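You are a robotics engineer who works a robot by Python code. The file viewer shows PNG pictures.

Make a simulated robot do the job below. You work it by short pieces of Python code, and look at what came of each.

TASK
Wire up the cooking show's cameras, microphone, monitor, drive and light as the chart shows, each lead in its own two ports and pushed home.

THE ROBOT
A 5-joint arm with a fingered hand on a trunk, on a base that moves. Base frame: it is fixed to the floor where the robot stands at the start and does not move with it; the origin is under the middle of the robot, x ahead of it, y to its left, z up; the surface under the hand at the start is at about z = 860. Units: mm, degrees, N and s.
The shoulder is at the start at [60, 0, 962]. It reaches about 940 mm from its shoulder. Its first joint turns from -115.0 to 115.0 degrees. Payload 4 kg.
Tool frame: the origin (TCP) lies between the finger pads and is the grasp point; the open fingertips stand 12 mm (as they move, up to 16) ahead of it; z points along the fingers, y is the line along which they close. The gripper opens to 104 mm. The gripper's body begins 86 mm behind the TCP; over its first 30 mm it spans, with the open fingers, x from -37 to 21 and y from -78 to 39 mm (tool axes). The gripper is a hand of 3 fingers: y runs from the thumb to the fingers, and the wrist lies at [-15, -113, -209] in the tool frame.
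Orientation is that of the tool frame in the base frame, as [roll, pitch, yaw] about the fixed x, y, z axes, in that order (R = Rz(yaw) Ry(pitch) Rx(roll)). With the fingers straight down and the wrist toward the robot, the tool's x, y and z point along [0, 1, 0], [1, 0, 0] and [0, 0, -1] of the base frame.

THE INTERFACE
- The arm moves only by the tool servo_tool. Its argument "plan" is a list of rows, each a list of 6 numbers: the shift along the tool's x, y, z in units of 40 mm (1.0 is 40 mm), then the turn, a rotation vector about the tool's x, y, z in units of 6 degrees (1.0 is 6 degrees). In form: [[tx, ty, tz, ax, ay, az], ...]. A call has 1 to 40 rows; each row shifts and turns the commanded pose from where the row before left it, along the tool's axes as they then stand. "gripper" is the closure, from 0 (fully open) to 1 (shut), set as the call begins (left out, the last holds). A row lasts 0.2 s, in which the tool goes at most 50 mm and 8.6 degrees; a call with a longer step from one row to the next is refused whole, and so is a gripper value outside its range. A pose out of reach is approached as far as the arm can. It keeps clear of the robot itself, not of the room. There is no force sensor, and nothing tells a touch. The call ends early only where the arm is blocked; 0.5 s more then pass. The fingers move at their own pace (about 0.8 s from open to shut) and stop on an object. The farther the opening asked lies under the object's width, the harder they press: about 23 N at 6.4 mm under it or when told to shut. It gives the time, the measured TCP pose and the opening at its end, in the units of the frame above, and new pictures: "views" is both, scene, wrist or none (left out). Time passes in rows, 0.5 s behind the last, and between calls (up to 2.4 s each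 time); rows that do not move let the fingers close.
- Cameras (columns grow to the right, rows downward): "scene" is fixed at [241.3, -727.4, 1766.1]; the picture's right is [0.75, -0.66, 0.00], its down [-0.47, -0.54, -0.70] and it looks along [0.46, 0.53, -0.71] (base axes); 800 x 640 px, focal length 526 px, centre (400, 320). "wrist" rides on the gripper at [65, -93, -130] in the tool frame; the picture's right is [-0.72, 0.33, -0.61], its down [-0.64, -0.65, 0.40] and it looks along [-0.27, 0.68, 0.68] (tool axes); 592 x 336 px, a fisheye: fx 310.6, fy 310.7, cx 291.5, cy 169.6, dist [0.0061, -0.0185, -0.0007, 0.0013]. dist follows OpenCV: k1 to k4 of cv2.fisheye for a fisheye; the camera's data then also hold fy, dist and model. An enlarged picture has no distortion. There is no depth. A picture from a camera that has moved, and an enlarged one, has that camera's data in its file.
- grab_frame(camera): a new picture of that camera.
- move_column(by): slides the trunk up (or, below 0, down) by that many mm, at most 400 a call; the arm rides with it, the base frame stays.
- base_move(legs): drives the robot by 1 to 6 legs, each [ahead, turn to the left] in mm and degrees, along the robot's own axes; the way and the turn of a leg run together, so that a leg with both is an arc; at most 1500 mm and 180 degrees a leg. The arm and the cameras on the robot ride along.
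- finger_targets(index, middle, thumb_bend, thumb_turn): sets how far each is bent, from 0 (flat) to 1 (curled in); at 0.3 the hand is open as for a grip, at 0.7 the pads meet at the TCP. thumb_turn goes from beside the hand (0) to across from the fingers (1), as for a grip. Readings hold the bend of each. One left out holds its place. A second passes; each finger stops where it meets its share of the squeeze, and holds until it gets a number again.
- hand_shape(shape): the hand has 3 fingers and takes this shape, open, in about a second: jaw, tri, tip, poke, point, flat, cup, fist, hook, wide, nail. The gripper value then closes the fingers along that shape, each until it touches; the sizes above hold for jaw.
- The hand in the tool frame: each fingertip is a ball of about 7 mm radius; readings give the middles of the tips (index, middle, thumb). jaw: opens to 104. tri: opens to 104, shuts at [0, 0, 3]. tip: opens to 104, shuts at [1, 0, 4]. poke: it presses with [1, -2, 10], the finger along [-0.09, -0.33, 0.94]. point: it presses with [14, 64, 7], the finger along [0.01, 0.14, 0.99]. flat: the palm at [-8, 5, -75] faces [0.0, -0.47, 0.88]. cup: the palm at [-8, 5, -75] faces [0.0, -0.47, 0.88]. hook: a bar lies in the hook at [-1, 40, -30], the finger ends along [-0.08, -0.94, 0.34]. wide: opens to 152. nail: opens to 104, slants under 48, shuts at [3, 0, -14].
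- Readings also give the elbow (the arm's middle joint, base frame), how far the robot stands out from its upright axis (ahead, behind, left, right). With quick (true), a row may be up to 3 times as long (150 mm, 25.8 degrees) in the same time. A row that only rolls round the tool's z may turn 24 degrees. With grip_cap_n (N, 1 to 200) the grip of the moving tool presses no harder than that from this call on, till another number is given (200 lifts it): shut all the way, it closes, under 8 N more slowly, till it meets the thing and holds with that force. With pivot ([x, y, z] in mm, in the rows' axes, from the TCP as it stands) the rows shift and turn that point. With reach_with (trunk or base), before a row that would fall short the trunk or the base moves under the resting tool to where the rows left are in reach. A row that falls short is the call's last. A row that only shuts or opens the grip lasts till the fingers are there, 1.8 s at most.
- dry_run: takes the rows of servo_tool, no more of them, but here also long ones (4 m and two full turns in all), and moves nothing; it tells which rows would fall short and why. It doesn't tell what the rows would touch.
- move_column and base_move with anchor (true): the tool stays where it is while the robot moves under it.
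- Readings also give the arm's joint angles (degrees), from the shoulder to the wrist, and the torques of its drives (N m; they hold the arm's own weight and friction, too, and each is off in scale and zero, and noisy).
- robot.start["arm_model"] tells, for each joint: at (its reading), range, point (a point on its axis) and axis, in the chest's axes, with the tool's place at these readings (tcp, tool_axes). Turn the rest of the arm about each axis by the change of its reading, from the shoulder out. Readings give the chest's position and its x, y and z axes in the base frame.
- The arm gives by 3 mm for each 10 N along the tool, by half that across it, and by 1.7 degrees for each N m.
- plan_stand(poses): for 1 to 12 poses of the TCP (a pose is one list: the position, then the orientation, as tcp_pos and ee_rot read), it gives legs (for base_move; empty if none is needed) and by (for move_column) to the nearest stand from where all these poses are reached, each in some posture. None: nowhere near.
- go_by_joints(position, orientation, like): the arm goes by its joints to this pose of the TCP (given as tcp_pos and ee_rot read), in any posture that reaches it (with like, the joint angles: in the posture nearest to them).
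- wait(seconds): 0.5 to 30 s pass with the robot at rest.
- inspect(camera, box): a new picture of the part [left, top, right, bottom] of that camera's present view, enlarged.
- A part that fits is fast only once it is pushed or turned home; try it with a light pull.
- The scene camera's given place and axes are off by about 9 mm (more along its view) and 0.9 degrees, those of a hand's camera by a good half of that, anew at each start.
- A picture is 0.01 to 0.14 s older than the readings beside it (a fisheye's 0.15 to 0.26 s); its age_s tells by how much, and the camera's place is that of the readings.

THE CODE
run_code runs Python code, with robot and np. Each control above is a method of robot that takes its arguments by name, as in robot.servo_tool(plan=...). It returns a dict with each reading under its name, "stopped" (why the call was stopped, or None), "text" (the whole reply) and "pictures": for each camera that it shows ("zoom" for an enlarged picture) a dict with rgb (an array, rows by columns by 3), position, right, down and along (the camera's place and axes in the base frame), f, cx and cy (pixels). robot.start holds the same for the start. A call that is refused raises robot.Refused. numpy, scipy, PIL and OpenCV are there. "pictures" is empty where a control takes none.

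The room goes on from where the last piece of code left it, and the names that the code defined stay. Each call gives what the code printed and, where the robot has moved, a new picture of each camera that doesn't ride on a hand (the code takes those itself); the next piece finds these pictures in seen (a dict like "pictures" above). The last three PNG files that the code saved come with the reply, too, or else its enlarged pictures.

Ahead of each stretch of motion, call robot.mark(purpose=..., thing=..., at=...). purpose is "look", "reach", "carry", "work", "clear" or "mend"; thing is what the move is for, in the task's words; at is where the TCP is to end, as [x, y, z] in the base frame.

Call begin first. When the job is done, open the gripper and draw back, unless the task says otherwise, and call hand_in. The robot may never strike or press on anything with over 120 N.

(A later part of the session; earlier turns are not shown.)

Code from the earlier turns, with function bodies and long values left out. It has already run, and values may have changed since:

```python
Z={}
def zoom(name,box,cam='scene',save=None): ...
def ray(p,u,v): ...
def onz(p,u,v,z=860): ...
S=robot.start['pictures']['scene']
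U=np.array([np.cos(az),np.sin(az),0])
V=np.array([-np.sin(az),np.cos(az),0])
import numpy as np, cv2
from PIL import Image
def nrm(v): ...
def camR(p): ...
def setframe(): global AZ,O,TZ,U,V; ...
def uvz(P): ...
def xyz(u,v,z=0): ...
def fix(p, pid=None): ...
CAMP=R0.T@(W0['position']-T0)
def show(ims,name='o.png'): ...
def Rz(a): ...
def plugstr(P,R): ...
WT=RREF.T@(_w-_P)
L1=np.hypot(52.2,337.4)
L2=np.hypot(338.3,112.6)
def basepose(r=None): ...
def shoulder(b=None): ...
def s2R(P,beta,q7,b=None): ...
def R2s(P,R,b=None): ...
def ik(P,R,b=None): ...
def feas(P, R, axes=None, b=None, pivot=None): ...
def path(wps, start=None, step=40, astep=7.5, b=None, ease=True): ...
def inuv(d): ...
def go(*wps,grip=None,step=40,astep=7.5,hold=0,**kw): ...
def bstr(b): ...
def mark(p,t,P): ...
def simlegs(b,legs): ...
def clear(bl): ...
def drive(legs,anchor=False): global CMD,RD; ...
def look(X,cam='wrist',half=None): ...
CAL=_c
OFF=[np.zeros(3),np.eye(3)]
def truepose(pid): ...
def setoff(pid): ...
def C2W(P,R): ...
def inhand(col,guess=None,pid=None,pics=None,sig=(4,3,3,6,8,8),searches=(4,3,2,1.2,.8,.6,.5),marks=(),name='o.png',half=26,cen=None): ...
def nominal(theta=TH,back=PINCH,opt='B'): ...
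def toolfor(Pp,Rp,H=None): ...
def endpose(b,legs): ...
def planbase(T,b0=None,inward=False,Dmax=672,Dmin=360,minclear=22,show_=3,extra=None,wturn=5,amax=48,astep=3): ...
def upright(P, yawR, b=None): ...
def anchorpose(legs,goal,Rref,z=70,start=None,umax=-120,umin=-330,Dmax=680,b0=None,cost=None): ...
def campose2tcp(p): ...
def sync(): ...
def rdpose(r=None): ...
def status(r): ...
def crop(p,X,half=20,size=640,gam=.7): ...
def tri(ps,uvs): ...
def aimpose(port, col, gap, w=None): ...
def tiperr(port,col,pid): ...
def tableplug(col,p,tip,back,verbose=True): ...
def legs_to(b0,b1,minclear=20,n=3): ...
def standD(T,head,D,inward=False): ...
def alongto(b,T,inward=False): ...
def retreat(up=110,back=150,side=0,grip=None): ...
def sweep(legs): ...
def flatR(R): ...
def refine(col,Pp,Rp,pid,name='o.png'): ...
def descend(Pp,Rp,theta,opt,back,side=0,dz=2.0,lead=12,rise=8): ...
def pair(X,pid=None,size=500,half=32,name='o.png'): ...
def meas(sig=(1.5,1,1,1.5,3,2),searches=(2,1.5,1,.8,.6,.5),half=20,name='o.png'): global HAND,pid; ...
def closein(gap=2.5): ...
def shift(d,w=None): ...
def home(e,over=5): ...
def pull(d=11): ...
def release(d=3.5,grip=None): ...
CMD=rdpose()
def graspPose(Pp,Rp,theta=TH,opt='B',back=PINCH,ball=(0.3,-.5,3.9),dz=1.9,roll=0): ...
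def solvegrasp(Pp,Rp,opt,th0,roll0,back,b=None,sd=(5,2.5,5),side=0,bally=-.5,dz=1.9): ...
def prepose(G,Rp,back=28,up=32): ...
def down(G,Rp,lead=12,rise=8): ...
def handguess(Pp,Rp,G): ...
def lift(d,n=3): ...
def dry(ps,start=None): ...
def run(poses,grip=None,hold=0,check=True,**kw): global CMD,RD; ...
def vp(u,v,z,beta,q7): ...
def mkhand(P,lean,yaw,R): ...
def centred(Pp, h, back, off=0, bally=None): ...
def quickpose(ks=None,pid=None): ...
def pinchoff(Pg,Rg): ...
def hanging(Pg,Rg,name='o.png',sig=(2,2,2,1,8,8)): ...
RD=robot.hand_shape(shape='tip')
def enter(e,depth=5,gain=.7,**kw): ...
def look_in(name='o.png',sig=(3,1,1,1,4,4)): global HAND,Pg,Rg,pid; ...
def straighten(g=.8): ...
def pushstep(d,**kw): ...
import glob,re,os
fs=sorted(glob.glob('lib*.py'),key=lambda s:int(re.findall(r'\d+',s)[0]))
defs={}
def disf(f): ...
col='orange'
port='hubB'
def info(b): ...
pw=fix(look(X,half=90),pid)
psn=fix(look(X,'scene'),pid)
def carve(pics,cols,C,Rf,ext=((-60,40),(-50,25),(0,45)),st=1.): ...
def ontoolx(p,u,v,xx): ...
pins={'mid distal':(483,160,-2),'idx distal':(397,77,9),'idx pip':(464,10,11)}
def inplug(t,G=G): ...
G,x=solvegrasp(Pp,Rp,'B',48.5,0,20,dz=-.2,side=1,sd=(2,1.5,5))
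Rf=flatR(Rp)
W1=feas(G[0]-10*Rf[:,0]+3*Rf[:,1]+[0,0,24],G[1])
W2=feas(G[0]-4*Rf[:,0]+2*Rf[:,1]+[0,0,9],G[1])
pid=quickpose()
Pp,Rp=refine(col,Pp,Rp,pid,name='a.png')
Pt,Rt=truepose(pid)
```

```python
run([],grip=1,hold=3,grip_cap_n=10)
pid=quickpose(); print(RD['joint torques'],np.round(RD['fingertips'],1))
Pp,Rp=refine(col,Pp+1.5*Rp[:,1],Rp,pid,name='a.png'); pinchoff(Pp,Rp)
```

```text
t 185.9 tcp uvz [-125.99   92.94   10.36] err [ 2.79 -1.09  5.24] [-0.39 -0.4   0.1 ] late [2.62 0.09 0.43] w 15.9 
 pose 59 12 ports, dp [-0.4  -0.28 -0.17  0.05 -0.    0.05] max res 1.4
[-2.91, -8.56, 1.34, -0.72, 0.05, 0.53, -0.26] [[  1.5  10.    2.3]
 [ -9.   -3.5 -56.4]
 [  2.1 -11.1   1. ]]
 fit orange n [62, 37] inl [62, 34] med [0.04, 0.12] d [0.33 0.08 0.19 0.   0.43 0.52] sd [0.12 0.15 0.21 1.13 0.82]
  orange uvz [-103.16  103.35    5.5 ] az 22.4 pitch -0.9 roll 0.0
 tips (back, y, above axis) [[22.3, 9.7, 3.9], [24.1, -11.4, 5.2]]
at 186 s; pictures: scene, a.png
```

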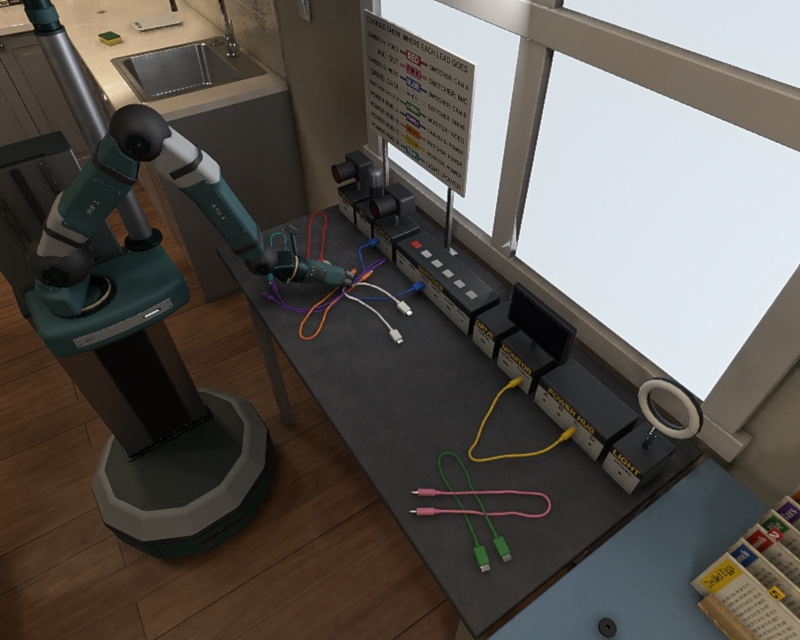

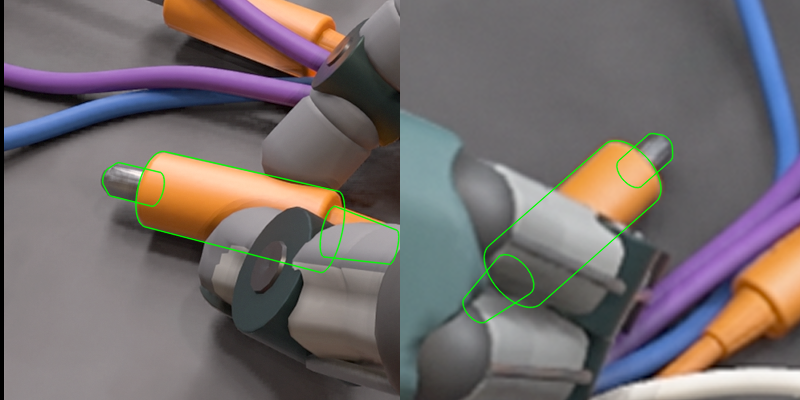

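```python
Rf=flatR(Rp); G0=CMD
mark('reach','orange lead, first plug: slide clear of the other cords',G0[0]+22*Rf[:,1])
W1=feas(G0[0]+4*Rf[:,1]+[0,0,3],G0[1]); W2=feas(G0[0]+23*Rf[:,1]+4*Rf[:,0]+[0,0,2.5],G0[1],axes=[[0,0,1]])
run(path([W1,W2],step=7),grip=1,hold=1,grip_cap_n=5)
pid=quickpose(); print(RD['joint torques'],np.round(RD['fingertips'],1),RD['bend'])
Pp,Rp=refine(col,Pp+23*Rf[:,1]+4*Rf[:,0],Rp,pid,name='a.png'); pinchoff(Pp,Rp)
pair(Pp-25*Rp[:,0]-10*Rp[:,1],pid,size=600,half=55,name='b.png')
```

```text
t 187.8 tcp uvz [-129.46  115.88   12.84] err [ 4.39 -0.94  5.22] [-0.1  -0.26 -0.07] late [ 2.99 -0.56  2.91] w 10.3 
 pose 60 12 ports, dp [-0.94 -0.6  -1.71  0.12  0.04  0.03] max res 0.9
[-2.12, -9.53, 1.11, -1.48, 0.06, 0.17, -0.25] [[  0.7  11.6   4. ]
 [ -9.3  -2.5 -57.4]
 [  1.  -11.2   2.5]] [0.67, 1.0, 0.66, 1.0]
 fit orange n [62, 37] inl [62, 28] med [0.03, 0.21] d [1.17 0.19 0.51 0.   2.37 5.6 ] sd [0.13 0.13 0.18 0.95 0.72]
  orange uvz [-107.85  128.08    5.37] az 28.0 pitch -3.3 roll 0.2
 tips (back, y, above axis) [[22.7, 12.8, 2.4], [23.5, -10.0, 3.5]]
at 188 s; pictures: scene, a.png, b.png
```

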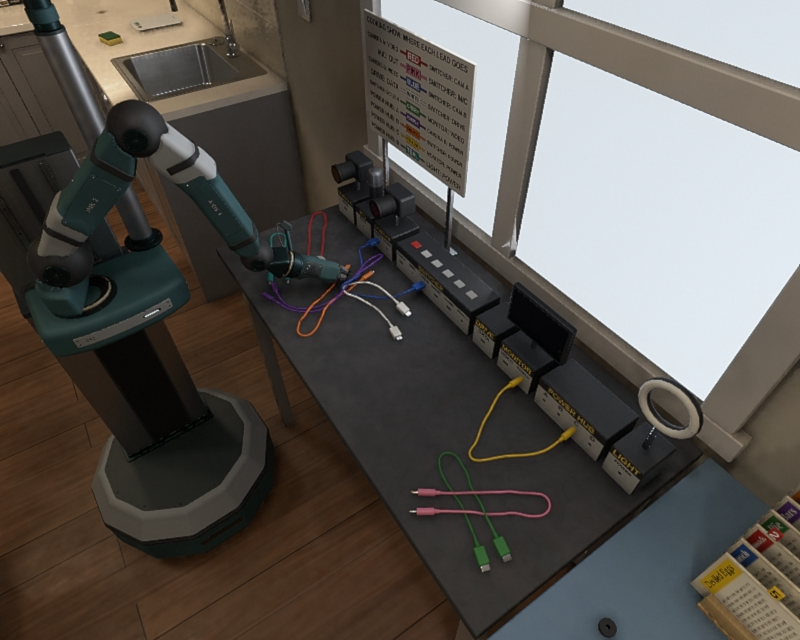

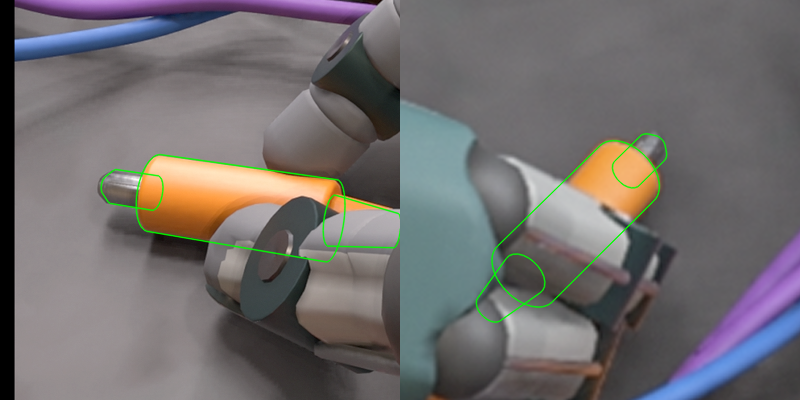

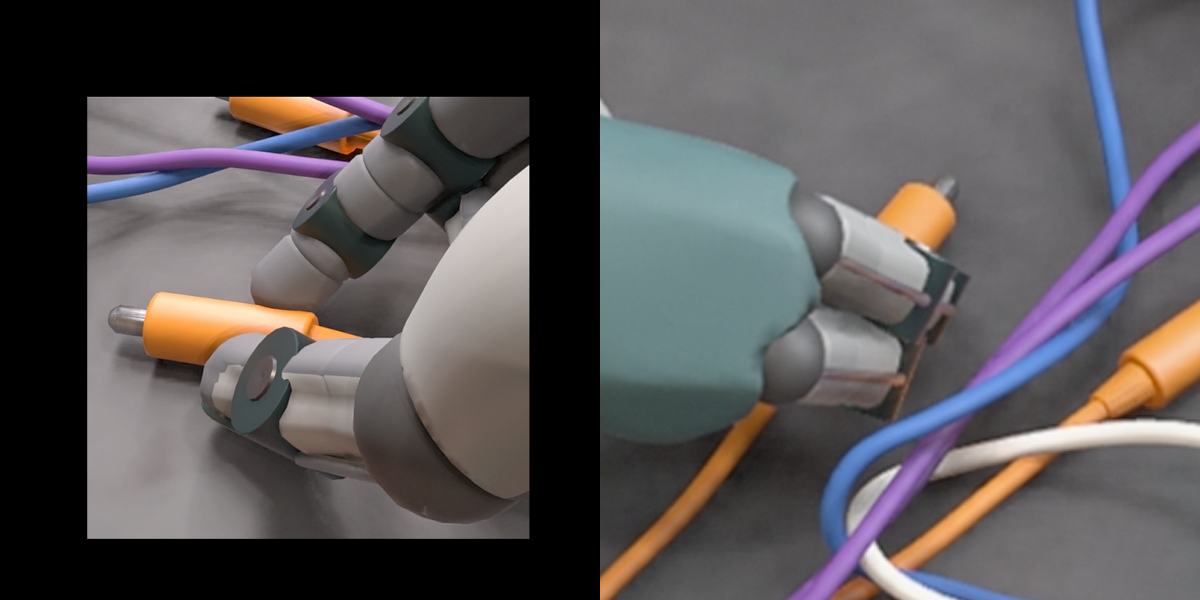

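```python
Rn=Rz(-1.5)@flatR(Rp)
G,x=solvegrasp(Pp,Rn,'B',52,0,18.5,dz=-.6,side=0,sd=(2,1.5,5))
run([CMD],grip=.82,hold=1,grip_cap_n=10)
run(path([G],step=4,astep=2),hold=2)
print(RD['joint torques'],np.round(RD['fingertips'],1))
run([],grip=1,hold=3,grip_cap_n=10)
pid=quickpose(); print(RD['joint torques'],np.round(RD['fingertips'],1),RD['bend'])
Pp,Rp=refine(col,Pp,Rn,pid,name='a.png'); pinchoff(Pp,Rp)
Pt,Rt=truepose(pid)
for t in RD['fingertips']: print(uvz(Pt+Rt@np.array(t)))
```

```text
grasp lean 52.0 roll 0.0 yaw 0.0 {'ok': True, 'q': array([-69.1 ,  39.42, 125.  , -44.84,  64.8 ]), 'D': 387, 'beta': np.float64(60.4), 'eps': np.float64(-0.0)} cam z 135
t 189.1 tcp uvz [-129.6   116.46   12.82] err [ 4.25 -0.36  5.19] [-0.   -0.25 -0.03] late [ 2.43 -1.16  2.98] w 21.6 
t 190.4 tcp uvz [-130.57  118.63    9.37] err [-0.03 -0.37  4.83] [-0.08 -0.5  -0.02] late [-1.84  0.12  0.73] w 18.3 
[-1.23, -8.72, 1.25, -1.0, 0.05, 0.52, -0.35] [[  1.   11.5   2.2]
 [ -8.2  -3.9 -51.1]
 [  1.  -12.4   2.1]]
t 191.7 tcp uvz [-130.21  118.59    9.52] err [ 0.33 -0.41  4.98] [-0.13 -0.56  0.  ] late [-1.8   0.13  0.68] w 13.4 
 pose 61 11 ports, dp [ 1.71 -0.33  0.3   0.04 -0.01  0.08] max res 0.6
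[-0.94, -7.69, 1.19, -0.65, 0.06, 0.63, -0.36] [[  1.3   8.6   3. ]
 [ -8.7  -2.2 -57.2]
 [  1.5 -10.8   2.3]] [0.7, 1.0, 0.65, 1.0]
 fit orange n [59, 40] inl [58, 36] med [0.04, 0.15] d [2.08 1.74 0.09 0.   0.78 0.06] sd [0.12 0.12 0.16 0.93 0.71]
  orange uvz [-106.77  130.57    5.25] az 26.6 pitch -0.8 roll 0.0
 tips (back, y, above axis) [[21.7, 9.8, 3.5], [22.1, -9.6, 4.0]]
[-121.81  112.21    9.06]
[-174.85   98.13   37.86]
[-130.82  129.4     9.56]
at 192 s; pictures: scene, a.png
```

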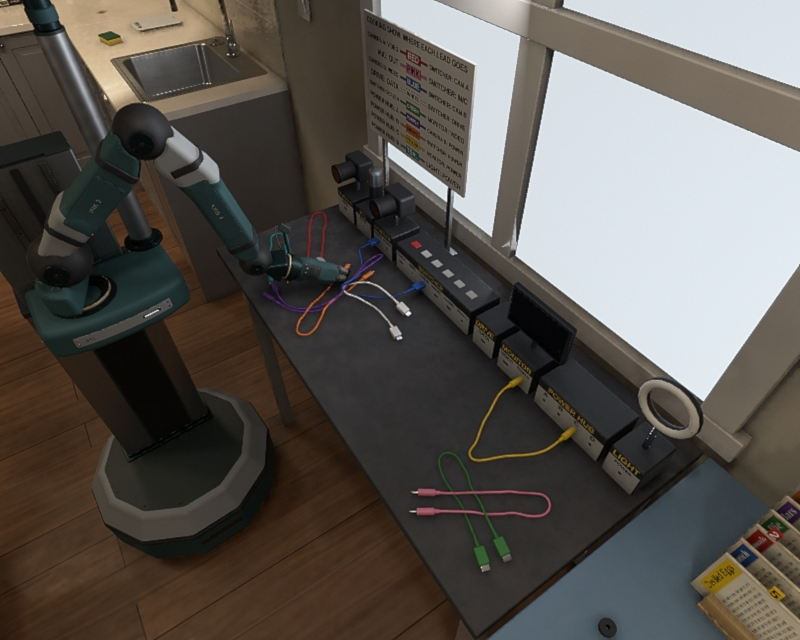

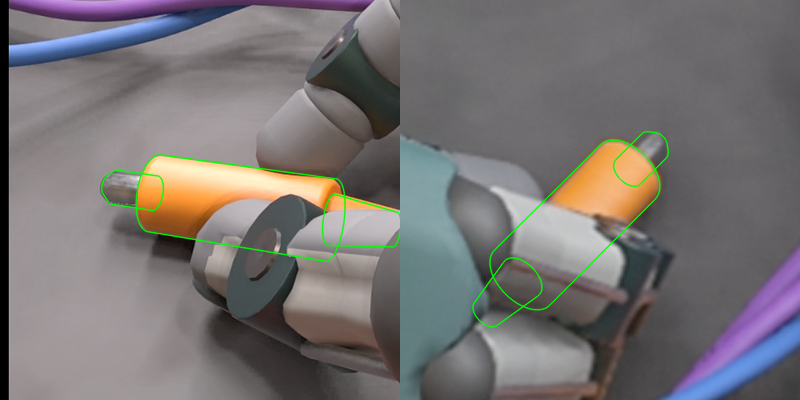

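```python
HAND=(Rt.T@(Pp-Pt),Rt.T@Rp)
mark('carry','orange lead, first plug to hub port B',CAL['L'][port]-35*U)
bb,q7,_,_=R2s(*CMD); P1=CMD[0]+[0,0,48]-14*U
run(path([feas(CMD[0]+[0,0,14],CMD[1]),(P1,s2R(P1,bb,q7))],step=9),grip=1,hold=2)
pid=quickpose(); HAND=inhand(col,pid=pid,name='a.png'); Pt,Rt=truepose(pid); pinchoff(Pt+Rt@HAND[0],Rt@HAND[1]); print(RD['joint torques'],np.round(RD['fingertips'],1))
```

```text
t 193.6 tcp uvz [-140.09  116.81   54.42] err [ 4.45 -2.19  1.88] [-0.21 -0.05  0.02] late [ 2.33 -0.66  2.49] w 11.6 
 pose 62 14 ports, dp [-0.86  0.7  -0.02 -0.02  0.01  0.1 ] max res 1.0
 fit orange n [60, 35] inl [57, 33] med [0.07, 0.08] d [ 0.25  0.32 -0.9   0.   -0.34  2.37] sd [0.12 0.18 0.23 1.24 0.95]
 plug uvz [-119.52  130.22   48.81] az 28.6 pitch -1.0 roll 0.2
 in hand [11.03 -2.13 23.1 ] lean 52.8 yaw -2.6 roll 0.3
 tips (back, y, above axis) [[23.1, 11.5, 3.9], [22.0, -10.1, 4.7]]
[-0.51, -11.39, 1.18, -3.2, 0.07, -0.68, -0.11] [[  0.5   9.4   2.7]
 [ -9.2  -2.2 -57.2]
 [  1.2 -12.2   2.3]]
at 194 s; pictures: scene, a.png
```

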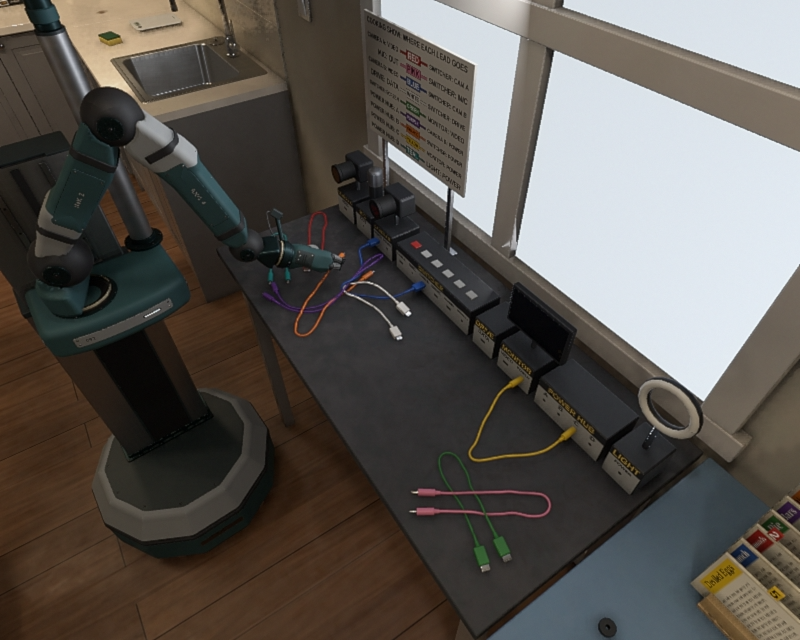

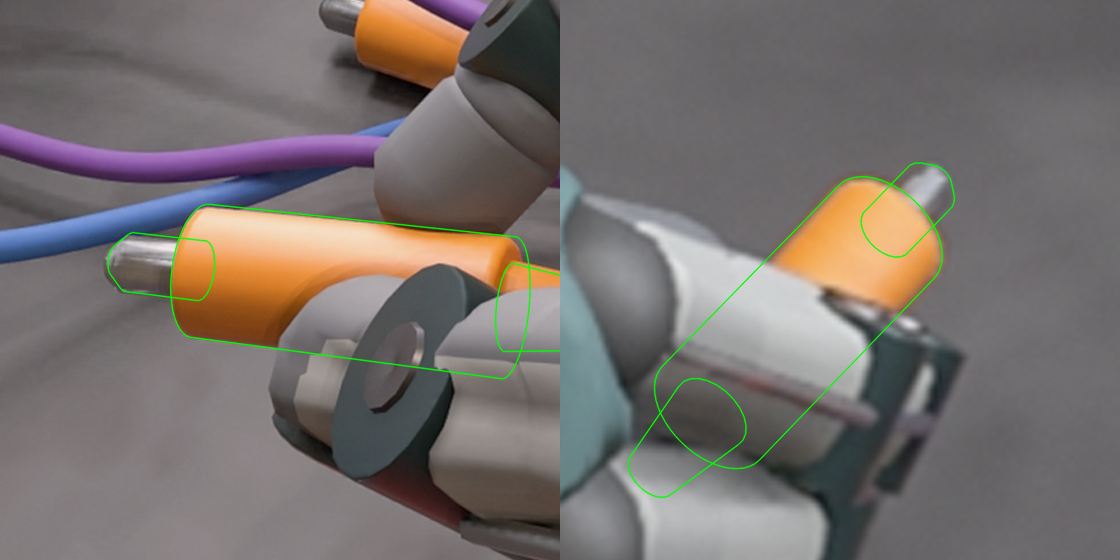

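```python
bb,q7,_,_=R2s(*CMD); print(bb,q7)
def plugat(PR): return plugstr(PR[0]+PR[1]@HAND[0],PR[1]@HAND[1])
for w in [(-250,-20),(-270,-40),(-280,-60)]:
    T=vp(w[0],w[1],66,56,55); print(w,ik(*T),plugat(T))
b1=endpose(basepose(),[(300,0)]); print(bstr(b1),clear(simlegs(basepose(),[(300,0)])))
T=toolfor(CAL['L'][port]-12*U,Rz(AZ))
for d in (250,300,350):
    b1=endpose(basepose(),[(d,0)]); T_=feas(*T,axes=[U,.03*V,[0,0,.03]],b=b1,pivot=HAND[0]); print(d,ik(*T_,b1),plugat(T_))
    P=xyz(-310,-520,55); print('   ',ik(P,s2R(P,45,30,b1),b1),plugat((P,s2R(P,45,30,b1))))
```

```text
60.42161135414927 64.79678924791438
(-250, -20) {'ok': True, 'q': array([-50.6 ,  21.62, 135.64, -33.26,  55.  ]), 'D': 331, 'beta': np.float64(56.0), 'eps': np.float64(0.0)} uvz [-227.22  -12.91   56.48] az 15.3 pitch -10.1 roll -1.8
(-270, -40) {'ok': True, 'q': array([-47.5 ,  21.06, 136.71, -33.77,  55.  ]), 'D': 326, 'beta': np.float64(56.0), 'eps': np.float64(0.0)} uvz [-246.87  -34.15   56.48] az 12.2 pitch -10.1 roll -1.8
(-280, -60) {'ok': True, 'q': array([-45.1 ,  21.42, 136.02, -33.44,  55.  ]), 'D': 329, 'beta': np.float64(56.0), 'eps': np.float64(0.0)} uvz [-256.65  -55.13   56.48] az 9.8 pitch -10.1 roll -1.8
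u -680 v 16 head -86.5 z 1075 35.01600546389206
250 {'ok': True, 'q': array([-44.63,  62.98,  61.06,   1.08,  73.07]), 'D': 636, 'beta': np.float64(54.9), 'eps': np.float64(0.0)} uvz [ -12.03 -517.02   31.3 ] az 0.0 pitch 0.0 roll 9.3
    {'ok': True, 'q': array([-28.87,  34.73, 102.49,  -2.22,  30.  ]), 'D': 493, 'beta': np.float64(45.0), 'eps': np.float64(-0.0)} uvz [-291.87 -516.2    37.21] az 9.5 pitch -32.1 roll -2.1
300 {'ok': True, 'q': array([-47.17,  57.25,  71.24,  -0.44,  77.31]), 'D': 608, 'beta': np.float64(52.0), 'eps': np.float64(0.0)} uvz [ -12.03 -517.02   31.3 ] az 0.0 pitch 0.0 roll 13.7
    {'ok': True, 'q': array([-31.17,  29.57, 111.86,  -6.44,  30.  ]), 'D': 451, 'beta': np.float64(45.0), 'eps': np.float64(-0.0)} uvz [-292.03 -515.47   37.21] az 11.8 pitch -32.1 roll -2.1
350 {'ok': True, 'q': array([-49.95,  52.5 ,  79.6 ,  -1.42,  81.69]), 'D': 581, 'beta': np.float64(49.3), 'eps': np.float64(0.0)} uvz [ -12.03 -517.02   31.3 ] az 0.0 pitch 0.0 roll 18.0
    {'ok': True, 'q': array([-33.83,  24.79, 120.36, -10.16,  30.  ]), 'D': 410, 'beta': np.float64(45.0), 'eps': np.float64(0.0)} uvz [-292.26 -514.65   37.21] az 14.4 pitch -32.1 roll -2.1
at 194 s; pictures: none, as the robot has not moved
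```

```python
go(vp(-190,70,68,58,66),vp(-268,-35,62,54,72),step=22)
zoom('k0',[255,235,425,371]); 
legs=[(320,0)]; sweep(legs); drive(legs); OFF[0]*=0;OFF[1]=np.eye(3)
zoom('k',[255,245,455,405]); Image.fromarray(Z['k']['rgb']).resize((1200,960),Image.LANCZOS).save('k.png'); Image.fromarray(Z['k0']['rgb']).save('a.png')
pid=quickpose(); HAND=inhand(col,pid=pid,name='b.png'); Pt,Rt=truepose(pid); pinchoff(Pt+Rt@HAND[0],Rt@HAND[1]); print(RD['joint torques'])
```

```text
t 196.1 tcp uvz [-264.2   -35.02   64.3 ] err [ 3.8  -0.02  2.3 ] [ 0.31 -0.05  0.06] late [ 0.51 -2.39  0.96] w 9.0 
 sweep [[-268.0, -35.0, 62.0], [-258.0, -195.0, 62.0], [-249.0, -354.0, 62.0]]
t 198.9 planned u -679 v -4 head -86.5 z 1075 | got u -678 v -18 head -86.3 z 1076 | clear 35 tcp [-242.85 -366.13   63.85] 
 pose 63 7 ports, dp [ 0.05 -0.45  1.15 -0.01 -0.08  0.05] max res 0.5
 fit orange n [0, 0] inl [0, 0] med [None, None] d [0. 0. 0. 0. 0. 0.] sd [4. 3. 3. 8. 8.]
 plug uvz [-217.92 -362.85   59.51] az 4.4 pitch -1.2 roll 9.4
 in hand [11.03 -2.13 23.1 ] lean 52.8 yaw -2.6 roll 0.3
 tips (back, y, above axis) [[20.3, 5.8, 5.2], [22.0, -2.3, 3.8]]
[-0.27, -9.75, 1.23, -3.1, 0.07, -0.61, -0.13]
at 199 s; pictures: scene, k.png, a.png, b.png
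```

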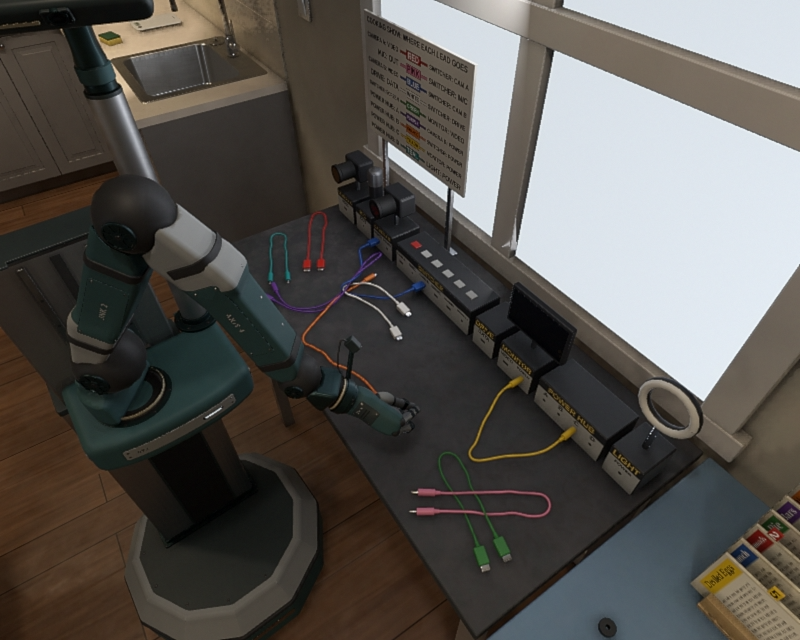

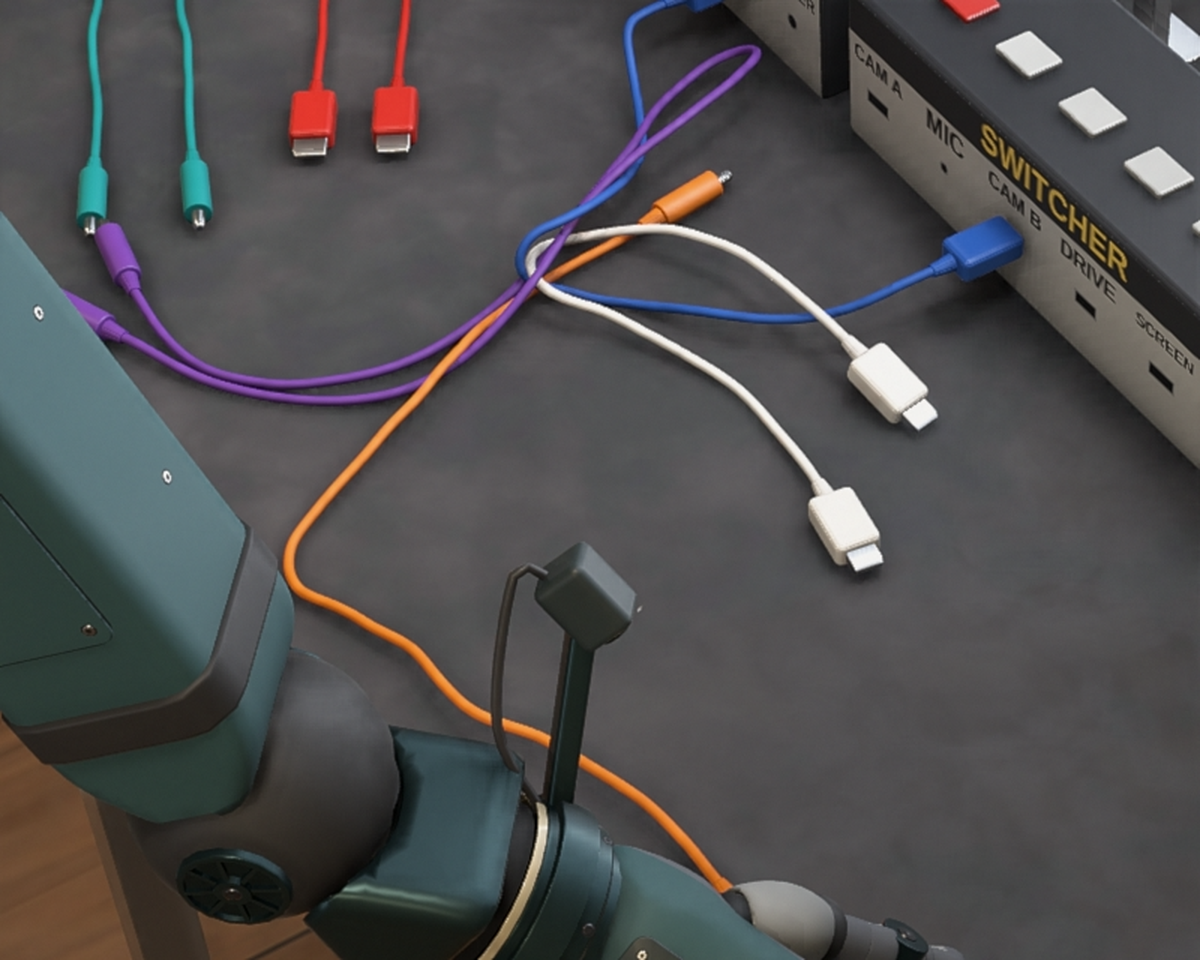

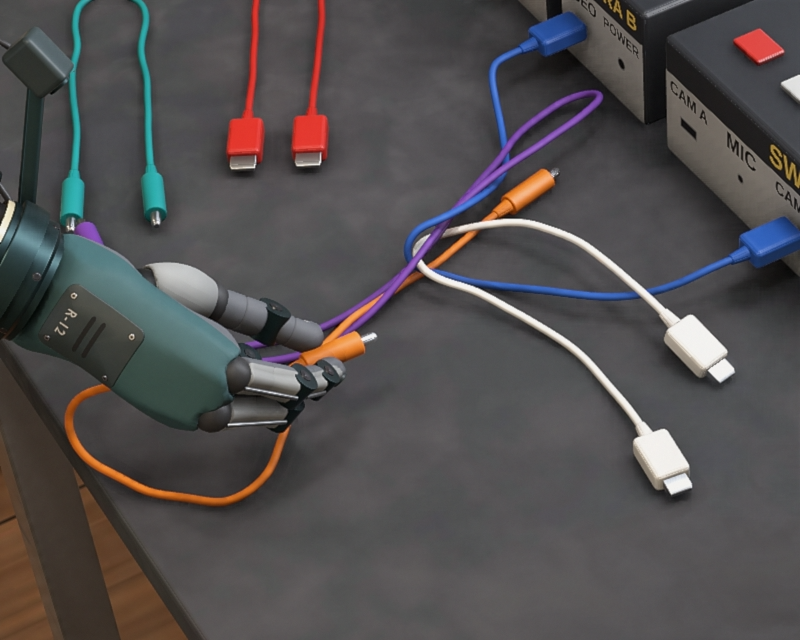

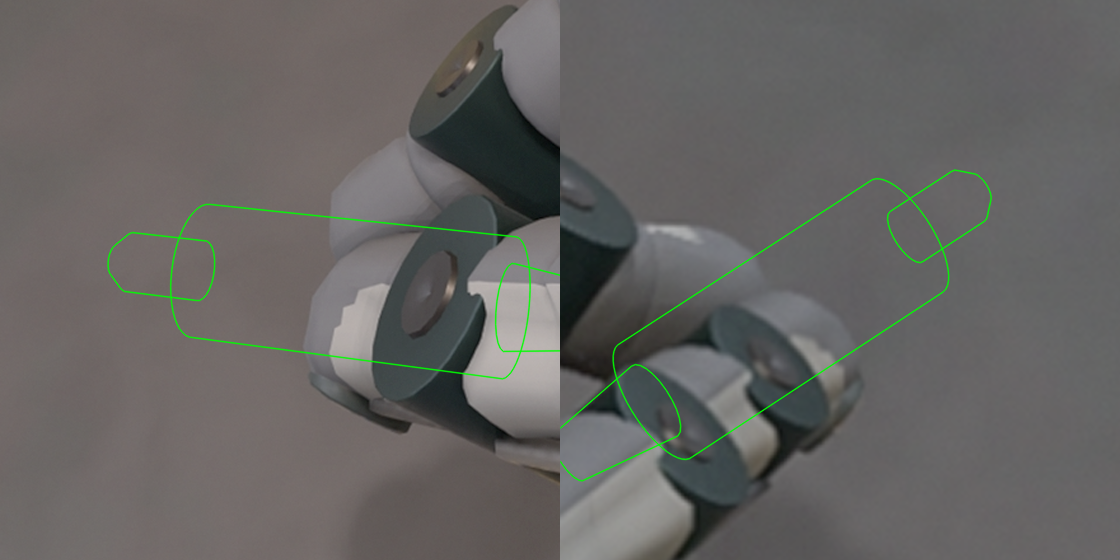

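```python
im=Z['k0']['rgb'][290:420,260:400]
Image.fromarray(im).resize((980,910),Image.BICUBIC).save('a.png')
sync(); Image.fromarray(Z['full']['rgb']).resize((1184,672),Image.LANCZOS).save('b.png')
Pt,Rt=truepose(pid)
show([look(Pt+Rt@np.array([0,10,-15]),'scene',half=30)['rgb']],'c.png')
print(np.round(RD['fingertips'],1),RD['bend'],RD['gripper_width'])
```

```text
[[  3.    3.7   4. ]
 [ -9.1  -2.7 -52.3]
 [  0.7  -4.4   3.2]] [0.69, 0.97, 0.7, 1.0] 0.0
at 199 s; pictures: a.png, b.png, c.png
```

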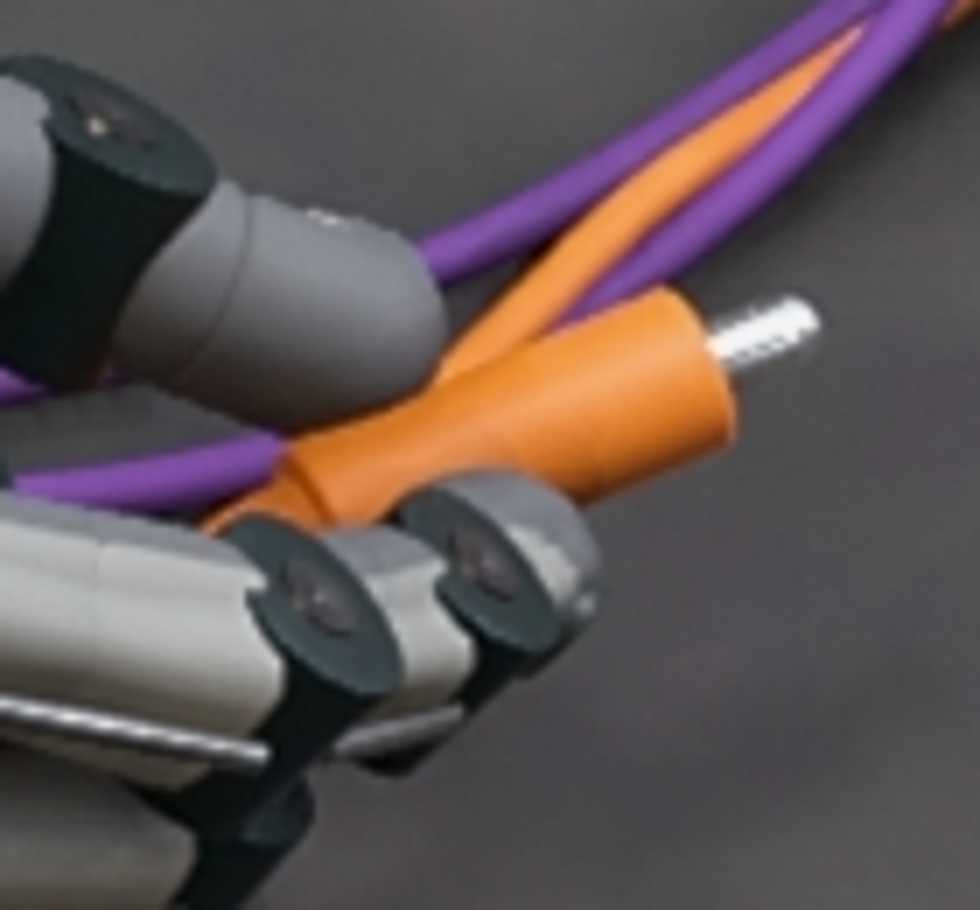

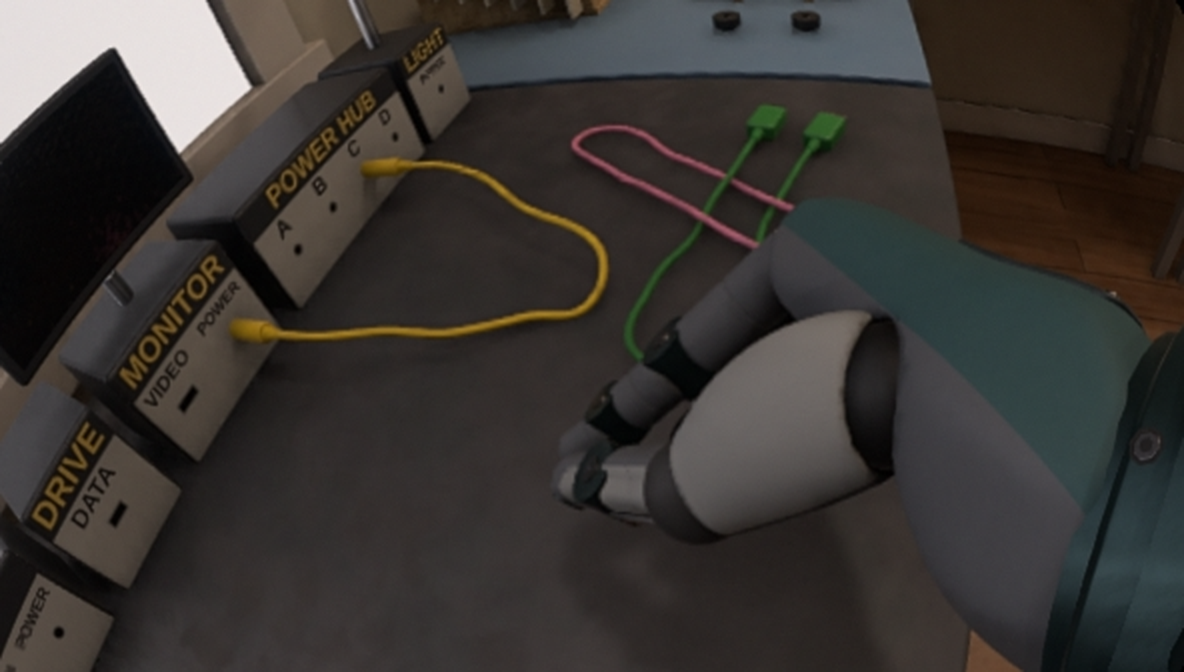

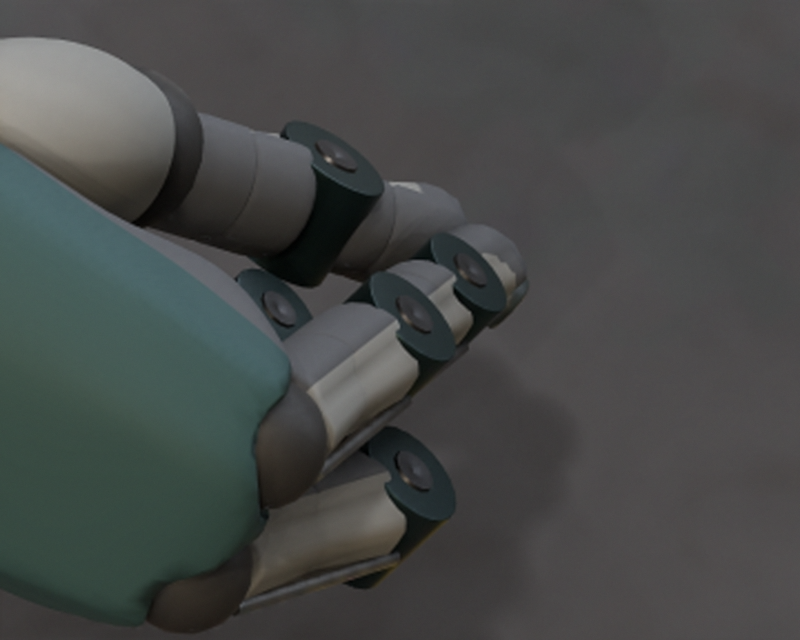

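```python
p=fix(Z['k'])
for a in [(725,888),(712,872),(690,843),(660,812),(620,785)]:
    print(a,uvz(onz(p,a[0]/1.5,a[1]/1.5,TZ+4)))
A0=onz(p,725/1.5,888/1.5,TZ+5); 
show([look(A0,'scene',half=30)['rgb']],'c.png')
for phi in (-100,-90,-80):
    Rq=Rz(AZ+phi); Pq=A0+35*Rq[:,0]; G=graspPose(Pq,Rq,50,'A',20,dz=-.2); print(phi,ik(*G),R2s(*G))
```

```text
(725, 888) [-261.24 -256.58    4.  ]
(712, 872) [-261.42 -248.2     4.  ]
(690, 843) [-261.28 -233.14    4.  ]
(660, 812) [-263.04 -215.48    4.  ]
(620, 785) [-268.75 -197.07    4.  ]
-100 {'ok': True, 'q': array([-82.15,  30.49, 135.56, -32.31, -30.54]), 'D': 332, 'beta': np.float64(46.3), 'eps': np.float64(-42.06)} (np.float64(46.252935637326864), np.float64(-30.53996393226828), np.float64(-42.06250665153617), np.float64(-12.685460200709777))
-90 {'ok': True, 'q': array([-78.48,  28.93, 139.88, -41.74, -41.6 ]), 'D': 309, 'beta': np.float64(52.9), 'eps': np.float64(-31.62)} (np.float64(52.92650359642934), np.float64(-41.60226078726825), np.float64(-31.616760862166092), np.float64(-16.353803738786837))
-80 {'ok': True, 'q': array([-73.53,  27.85, 143.1 , -47.99, -51.09]), 'D': 291, 'beta': np.float64(57.0), 'eps': np.float64(-19.34)} (np.float64(57.040121068400005), np.float64(-51.093096591469276), np.float64(-19.336505528263128), np.float64(-21.310733734770345))
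at 199 s; pictures: c.png
```

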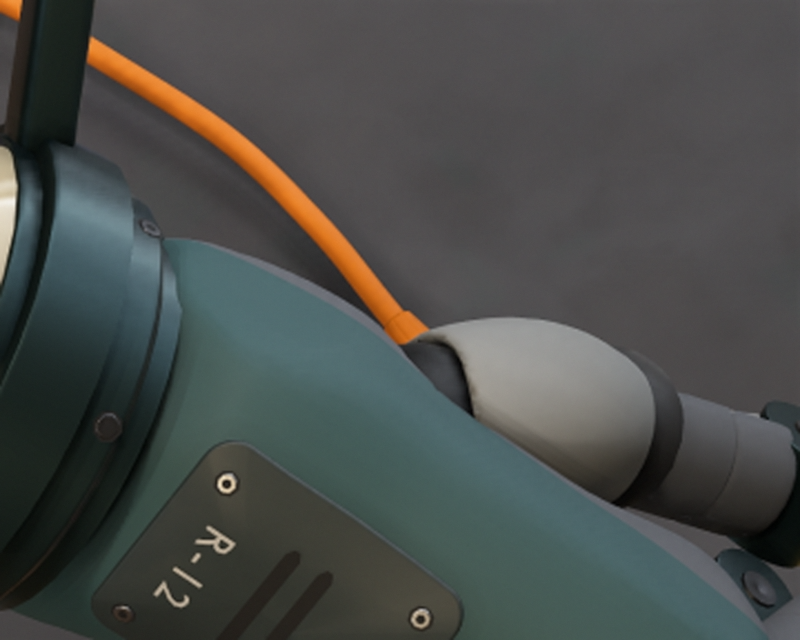

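```python
SC=np.array(fix(S)['position'])
def segd(a,b,c,d):
    t=np.linspace(0,1,40)[:,None]; p=a+(b-a)*t; q=c+(d-c)*t; return np.linalg.norm(p[:,None]-q[None],axis=2).min()
def elbow(P,R,b=None):
    s=shoulder(b); W=P+R@WT; d=W-s; D=min(np.linalg.norm(d),L1+L2-1); e=nrm(d); n=nrm(np.array([0,0,1.])-e*e[2]); a=(L1**2+D*D-L2**2)/(2*D); return s+a*e+np.sqrt(L1**2-a*a)*n
def sight(T,X,b=None):
    P,R=T; W=P+R@WT; E=elbow(P,R,b); return round(min(segd(X,SC,P,P+R@[0,0,-90])-25,segd(X,SC,P+R@[0,0,-90],W)-45,segd(X,SC,W,E)-55,segd(X,SC,E,shoulder(b))-60,segd(X,SC,P+R@CAMP,P+R@[0,-60,-140])-20))
Xp=xyz(-261,-275,6)
for u in (-200,-240,-280):
    for v in (-420,-470,-520):
        T=vp(u,v,100,55,-55); print(u,v,sight(T,Xp),ik(*T)['ok'],ik(*T)['D'],uvz(T[0]+T[1]@CAMP).round())
Rq=Rz(AZ-90); G=graspPose(xyz(-261,-291,5.4),Rq,50,'A',20,dz=-.2); planbase(G,show_=3)
```

```text
-200 -420 32 True 413 [-311. -298.  151.]
-200 -470 2 True 443 [-303. -341.  151.]
-200 -520 -11 True 476 [-295. -385.  151.]
-240 -420 9 True 381 [-346. -294.  151.]
-240 -470 -9 True 413 [-337. -337.  151.]
-240 -520 -23 True 448 [-329. -381.  151.]
-280 -420 -14 True 351 [-380. -289.  151.]
-280 -470 -34 True 384 [-371. -332.  151.]
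-280 -520 -32 True 420 [-362. -377.  151.]
  [[-284.4, 0.0]] u -696 v 266 head -86.3 z 1076 clear 41 [-41.  41. 110. -30. -63.] 458
  [[-282.8, -1.0]] u -694 v 264 head -87.3 z 1076 clear 39 [-42.  41. 111. -31. -63.] 456
  [[-286.1, 1.0]] u -699 v 267 head -85.3 z 1076 clear 44 [-40.  41. 110. -30. -63.] 460
at 199 s; pictures: none, as the robot has not moved
```

```python
mark('mend','orange lead, first plug slipped: grip it anew',xyz(-261,-271,8))
ps=path([vp(-225,-385,100,52,45),vp(-200,-420,100,55,-55)],step=35)
print([int(uvz(p+R@CAMP)[2]) for p,R in ps])
run(ps,grip=.79,grip_cap_n=10,hold=1)
pz=look(xyz(-261,-275,6),'scene',half=30); Image.fromarray(pz['rgb']).save('a.png')
```

```text
[212, 220, 228, 229, 228, 224, 220, 214, 208, 202, 195, 188, 181, 175, 168, 162, 157, 152, 150]
t 203.7 tcp uvz [-199.28 -419.56   99.  ] err [ 0.72  0.44 -1.  ] [-0.11  0.25  0.13] late [ 0.69  1.37 -0.64] w 22.0
at 204 s; pictures: scene, a.png
```

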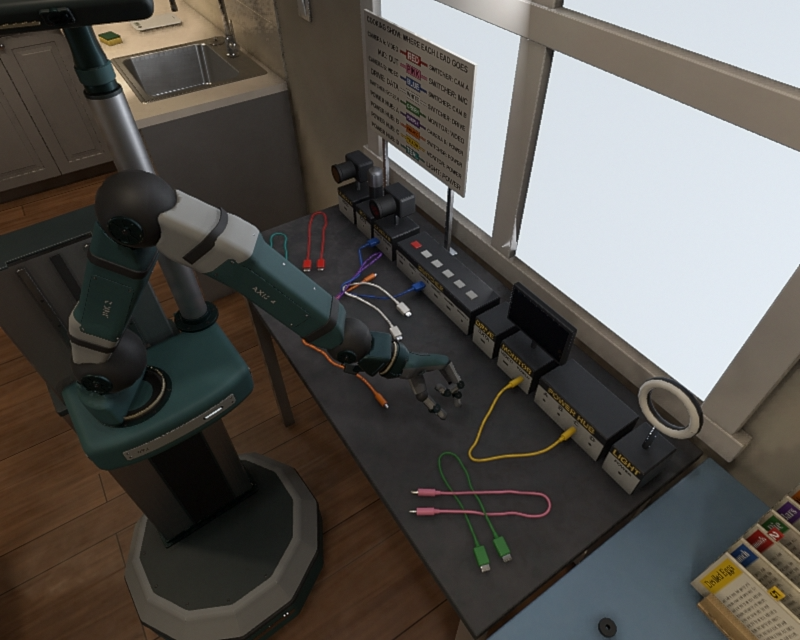

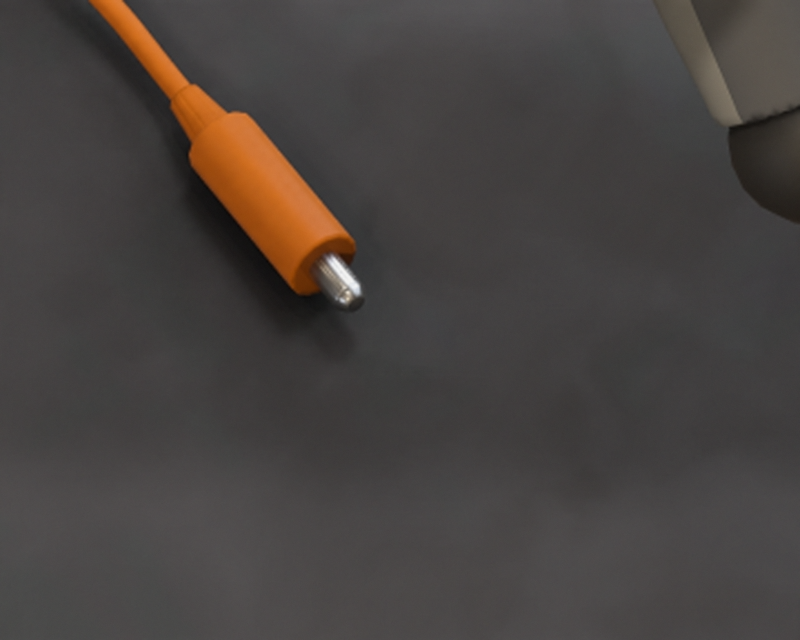

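```python
Pp,Rp=tableplug(col,pz,(352,300),(213,132))
G=graspPose(Pp,flatR(Rp),50,'A',20,dz=-.2); L=planbase(G,show_=3)
```

```text
fit orange n [89] inl [89] med [0.12] d [ 1.85 -0.06  0.15  0.   -1.97 -0.87] sd [0.2  0.12 0.3  0.75 0.35]
  orange uvz [-265.9  -257.7     6.67] az -88.4 pitch 2.0 roll 0.0
  [[-287.7, 0.0]] u -697 v 269 head -86.3 z 1076 clear 41 [-42.  38. 116. -33. -63.] 433
  [[-286.1, -1.0]] u -694 v 268 head -87.3 z 1076 clear 38 [-43.  38. 116. -33. -63.] 431
  [[-289.3, 1.0]] u -699 v 271 head -85.3 z 1076 clear 44 [-41.  39. 115. -33. -63.] 435
at 204 s; pictures: none, as the robot has not moved
```

```python
drive(L[0]); OFF[0]*=0;OFF[1]=np.eye(3)
G,x=solvegrasp(Pp,Rp,'A',51,-1.5,20,dz=-.2,sd=(2,1.5,5))
go(prepose(G,Rp,22,30),step=30,hold=2)
pid=quickpose(); Pp,Rp=refine(col,Pp,Rp,pid,name='a.png'); setoff(pid); print(RD['joint torques'],np.round(RD['fingertips'],1))
```

```text
t 205.8 planned u -697 v 269 head -86.3 z 1076 | got u -697 v 270 head -86.4 z 1076 | clear 41 tcp [-219.55 -131.84   96.88] 
 grasp lean 51.0 roll -1.5 yaw -0.3 {'ok': True, 'q': array([-42.44,  39.16, 116.14, -36.19, -62.81]), 'D': 431, 'beta': np.float64(60.9), 'eps': np.float64(0.0)} cam z 38
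t 207.2 tcp uvz [-265.32 -213.24   40.79] err [ 1.39 -0.37  2.89] [-0.03 -0.01  0.05] late [ 1.57 -1.1  -0.04] w 22.1 
 pose 64 5 ports, dp [ 1.51  1.5   0.36  0.03 -0.03  0.1 ] max res 0.6
 fit orange n [7, 89] inl [5, 62] med [0.24, 0.2] d [-2.52  0.83  1.05  0.    0.71  0.09] sd [0.21 0.12 0.28 1.22 0.6 ]
  orange uvz [-265.11 -255.14    7.44] az -88.3 pitch 1.3 roll 0.0
off [2.66 1.33 3.26] [-0.01 -0.04  0.15]
[-1.12, -12.81, 1.37, -3.4, 0.06, -0.64, -0.1] [[  0.1  17.8   3.8]
 [ -8.5  -3.3 -47.5]
 [ -0.2 -19.1   3. ]]
at 207 s; pictures: scene, a.png
```

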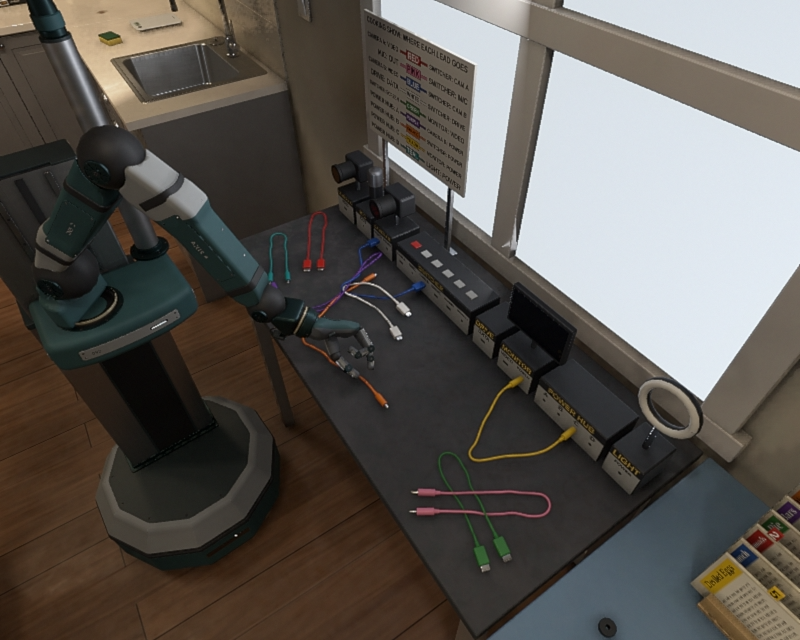

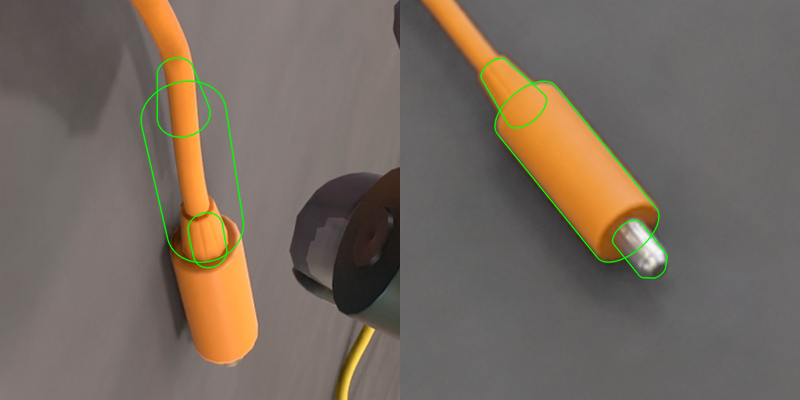

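```python
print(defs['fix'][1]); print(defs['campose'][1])
print(uvz(onz(fix(seen['scene']),388,408,TZ+6)),uvz(onz(fix(S),388,408,TZ+6)),uvz(onz(fix(pz),352,300,TZ+6)))
print(uvz(onz(fix(Z['k']),725/1.5,888/1.5,TZ+4)),uvz(onz(fix(S),375,392,TZ+4)))
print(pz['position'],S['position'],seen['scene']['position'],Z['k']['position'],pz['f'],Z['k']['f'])
```

```text
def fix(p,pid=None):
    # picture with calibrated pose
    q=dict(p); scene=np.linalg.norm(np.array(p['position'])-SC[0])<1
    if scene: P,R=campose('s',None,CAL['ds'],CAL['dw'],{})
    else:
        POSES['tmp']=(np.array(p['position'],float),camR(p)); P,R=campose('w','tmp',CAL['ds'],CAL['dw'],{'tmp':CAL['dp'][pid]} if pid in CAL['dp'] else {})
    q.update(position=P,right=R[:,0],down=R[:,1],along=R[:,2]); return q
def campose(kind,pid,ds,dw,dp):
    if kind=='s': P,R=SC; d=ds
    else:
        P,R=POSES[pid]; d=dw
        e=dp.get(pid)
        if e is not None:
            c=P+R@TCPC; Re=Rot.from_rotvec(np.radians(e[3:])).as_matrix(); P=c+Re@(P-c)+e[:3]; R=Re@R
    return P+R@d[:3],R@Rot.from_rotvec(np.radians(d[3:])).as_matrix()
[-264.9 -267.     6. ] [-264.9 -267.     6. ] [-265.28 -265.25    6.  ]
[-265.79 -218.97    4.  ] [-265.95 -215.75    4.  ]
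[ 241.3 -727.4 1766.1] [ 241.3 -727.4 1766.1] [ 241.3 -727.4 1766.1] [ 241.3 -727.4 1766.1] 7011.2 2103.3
at 207 s; pictures: none, as the robot has not moved
```

```python
print([l for f in fs for l in open(f).read().splitlines() if re.search(r'\bSC\s*=',l)])
SC=(np.array(S['position'],float),camR(S)); SCP=np.array(fix(S)['position'])
def sight(T,X,b=None):
    P,R=T; W=P+R@WT; E=elbow(P,R,b); return round(min(segd(X,SCP,P,P+R@[0,0,-90])-25,segd(X,SCP,P+R@[0,0,-90],W)-45,segd(X,SCP,W,E)-55,segd(X,SCP,E,shoulder(b))-60,segd(X,SCP,P+R@CAMP,P+R@[0,-60,-140])-20))
Pp,Rp=tableplug(col,pz,(352,300),(213,132))
Pp,Rp=refine(col,Pp,Rp,pid,name='a.png')
```

```text
["SC=(np.array(S['position'],float),camR(S))"]
 fit orange n [90] inl [90] med [0.04] d [ 1.45 -0.03  0.12  0.   -5.34 -1.98] sd [0.2  0.11 0.3  0.66 0.28]
  orange uvz [-262.14 -294.67    7.52] az -90.3 pitch 5.3 roll 0.1
 fit orange n [88, 88] inl [88, 63] med [0.03, 0.19] d [0.03 0.11 0.02 0.   3.2  2.24] sd [0.15 0.07 0.06 0.21 0.27]
  orange uvz [-261.44 -294.75    6.7 ] az -88.1 pitch 2.1 roll -0.1
at 207 s; pictures: a.png
```

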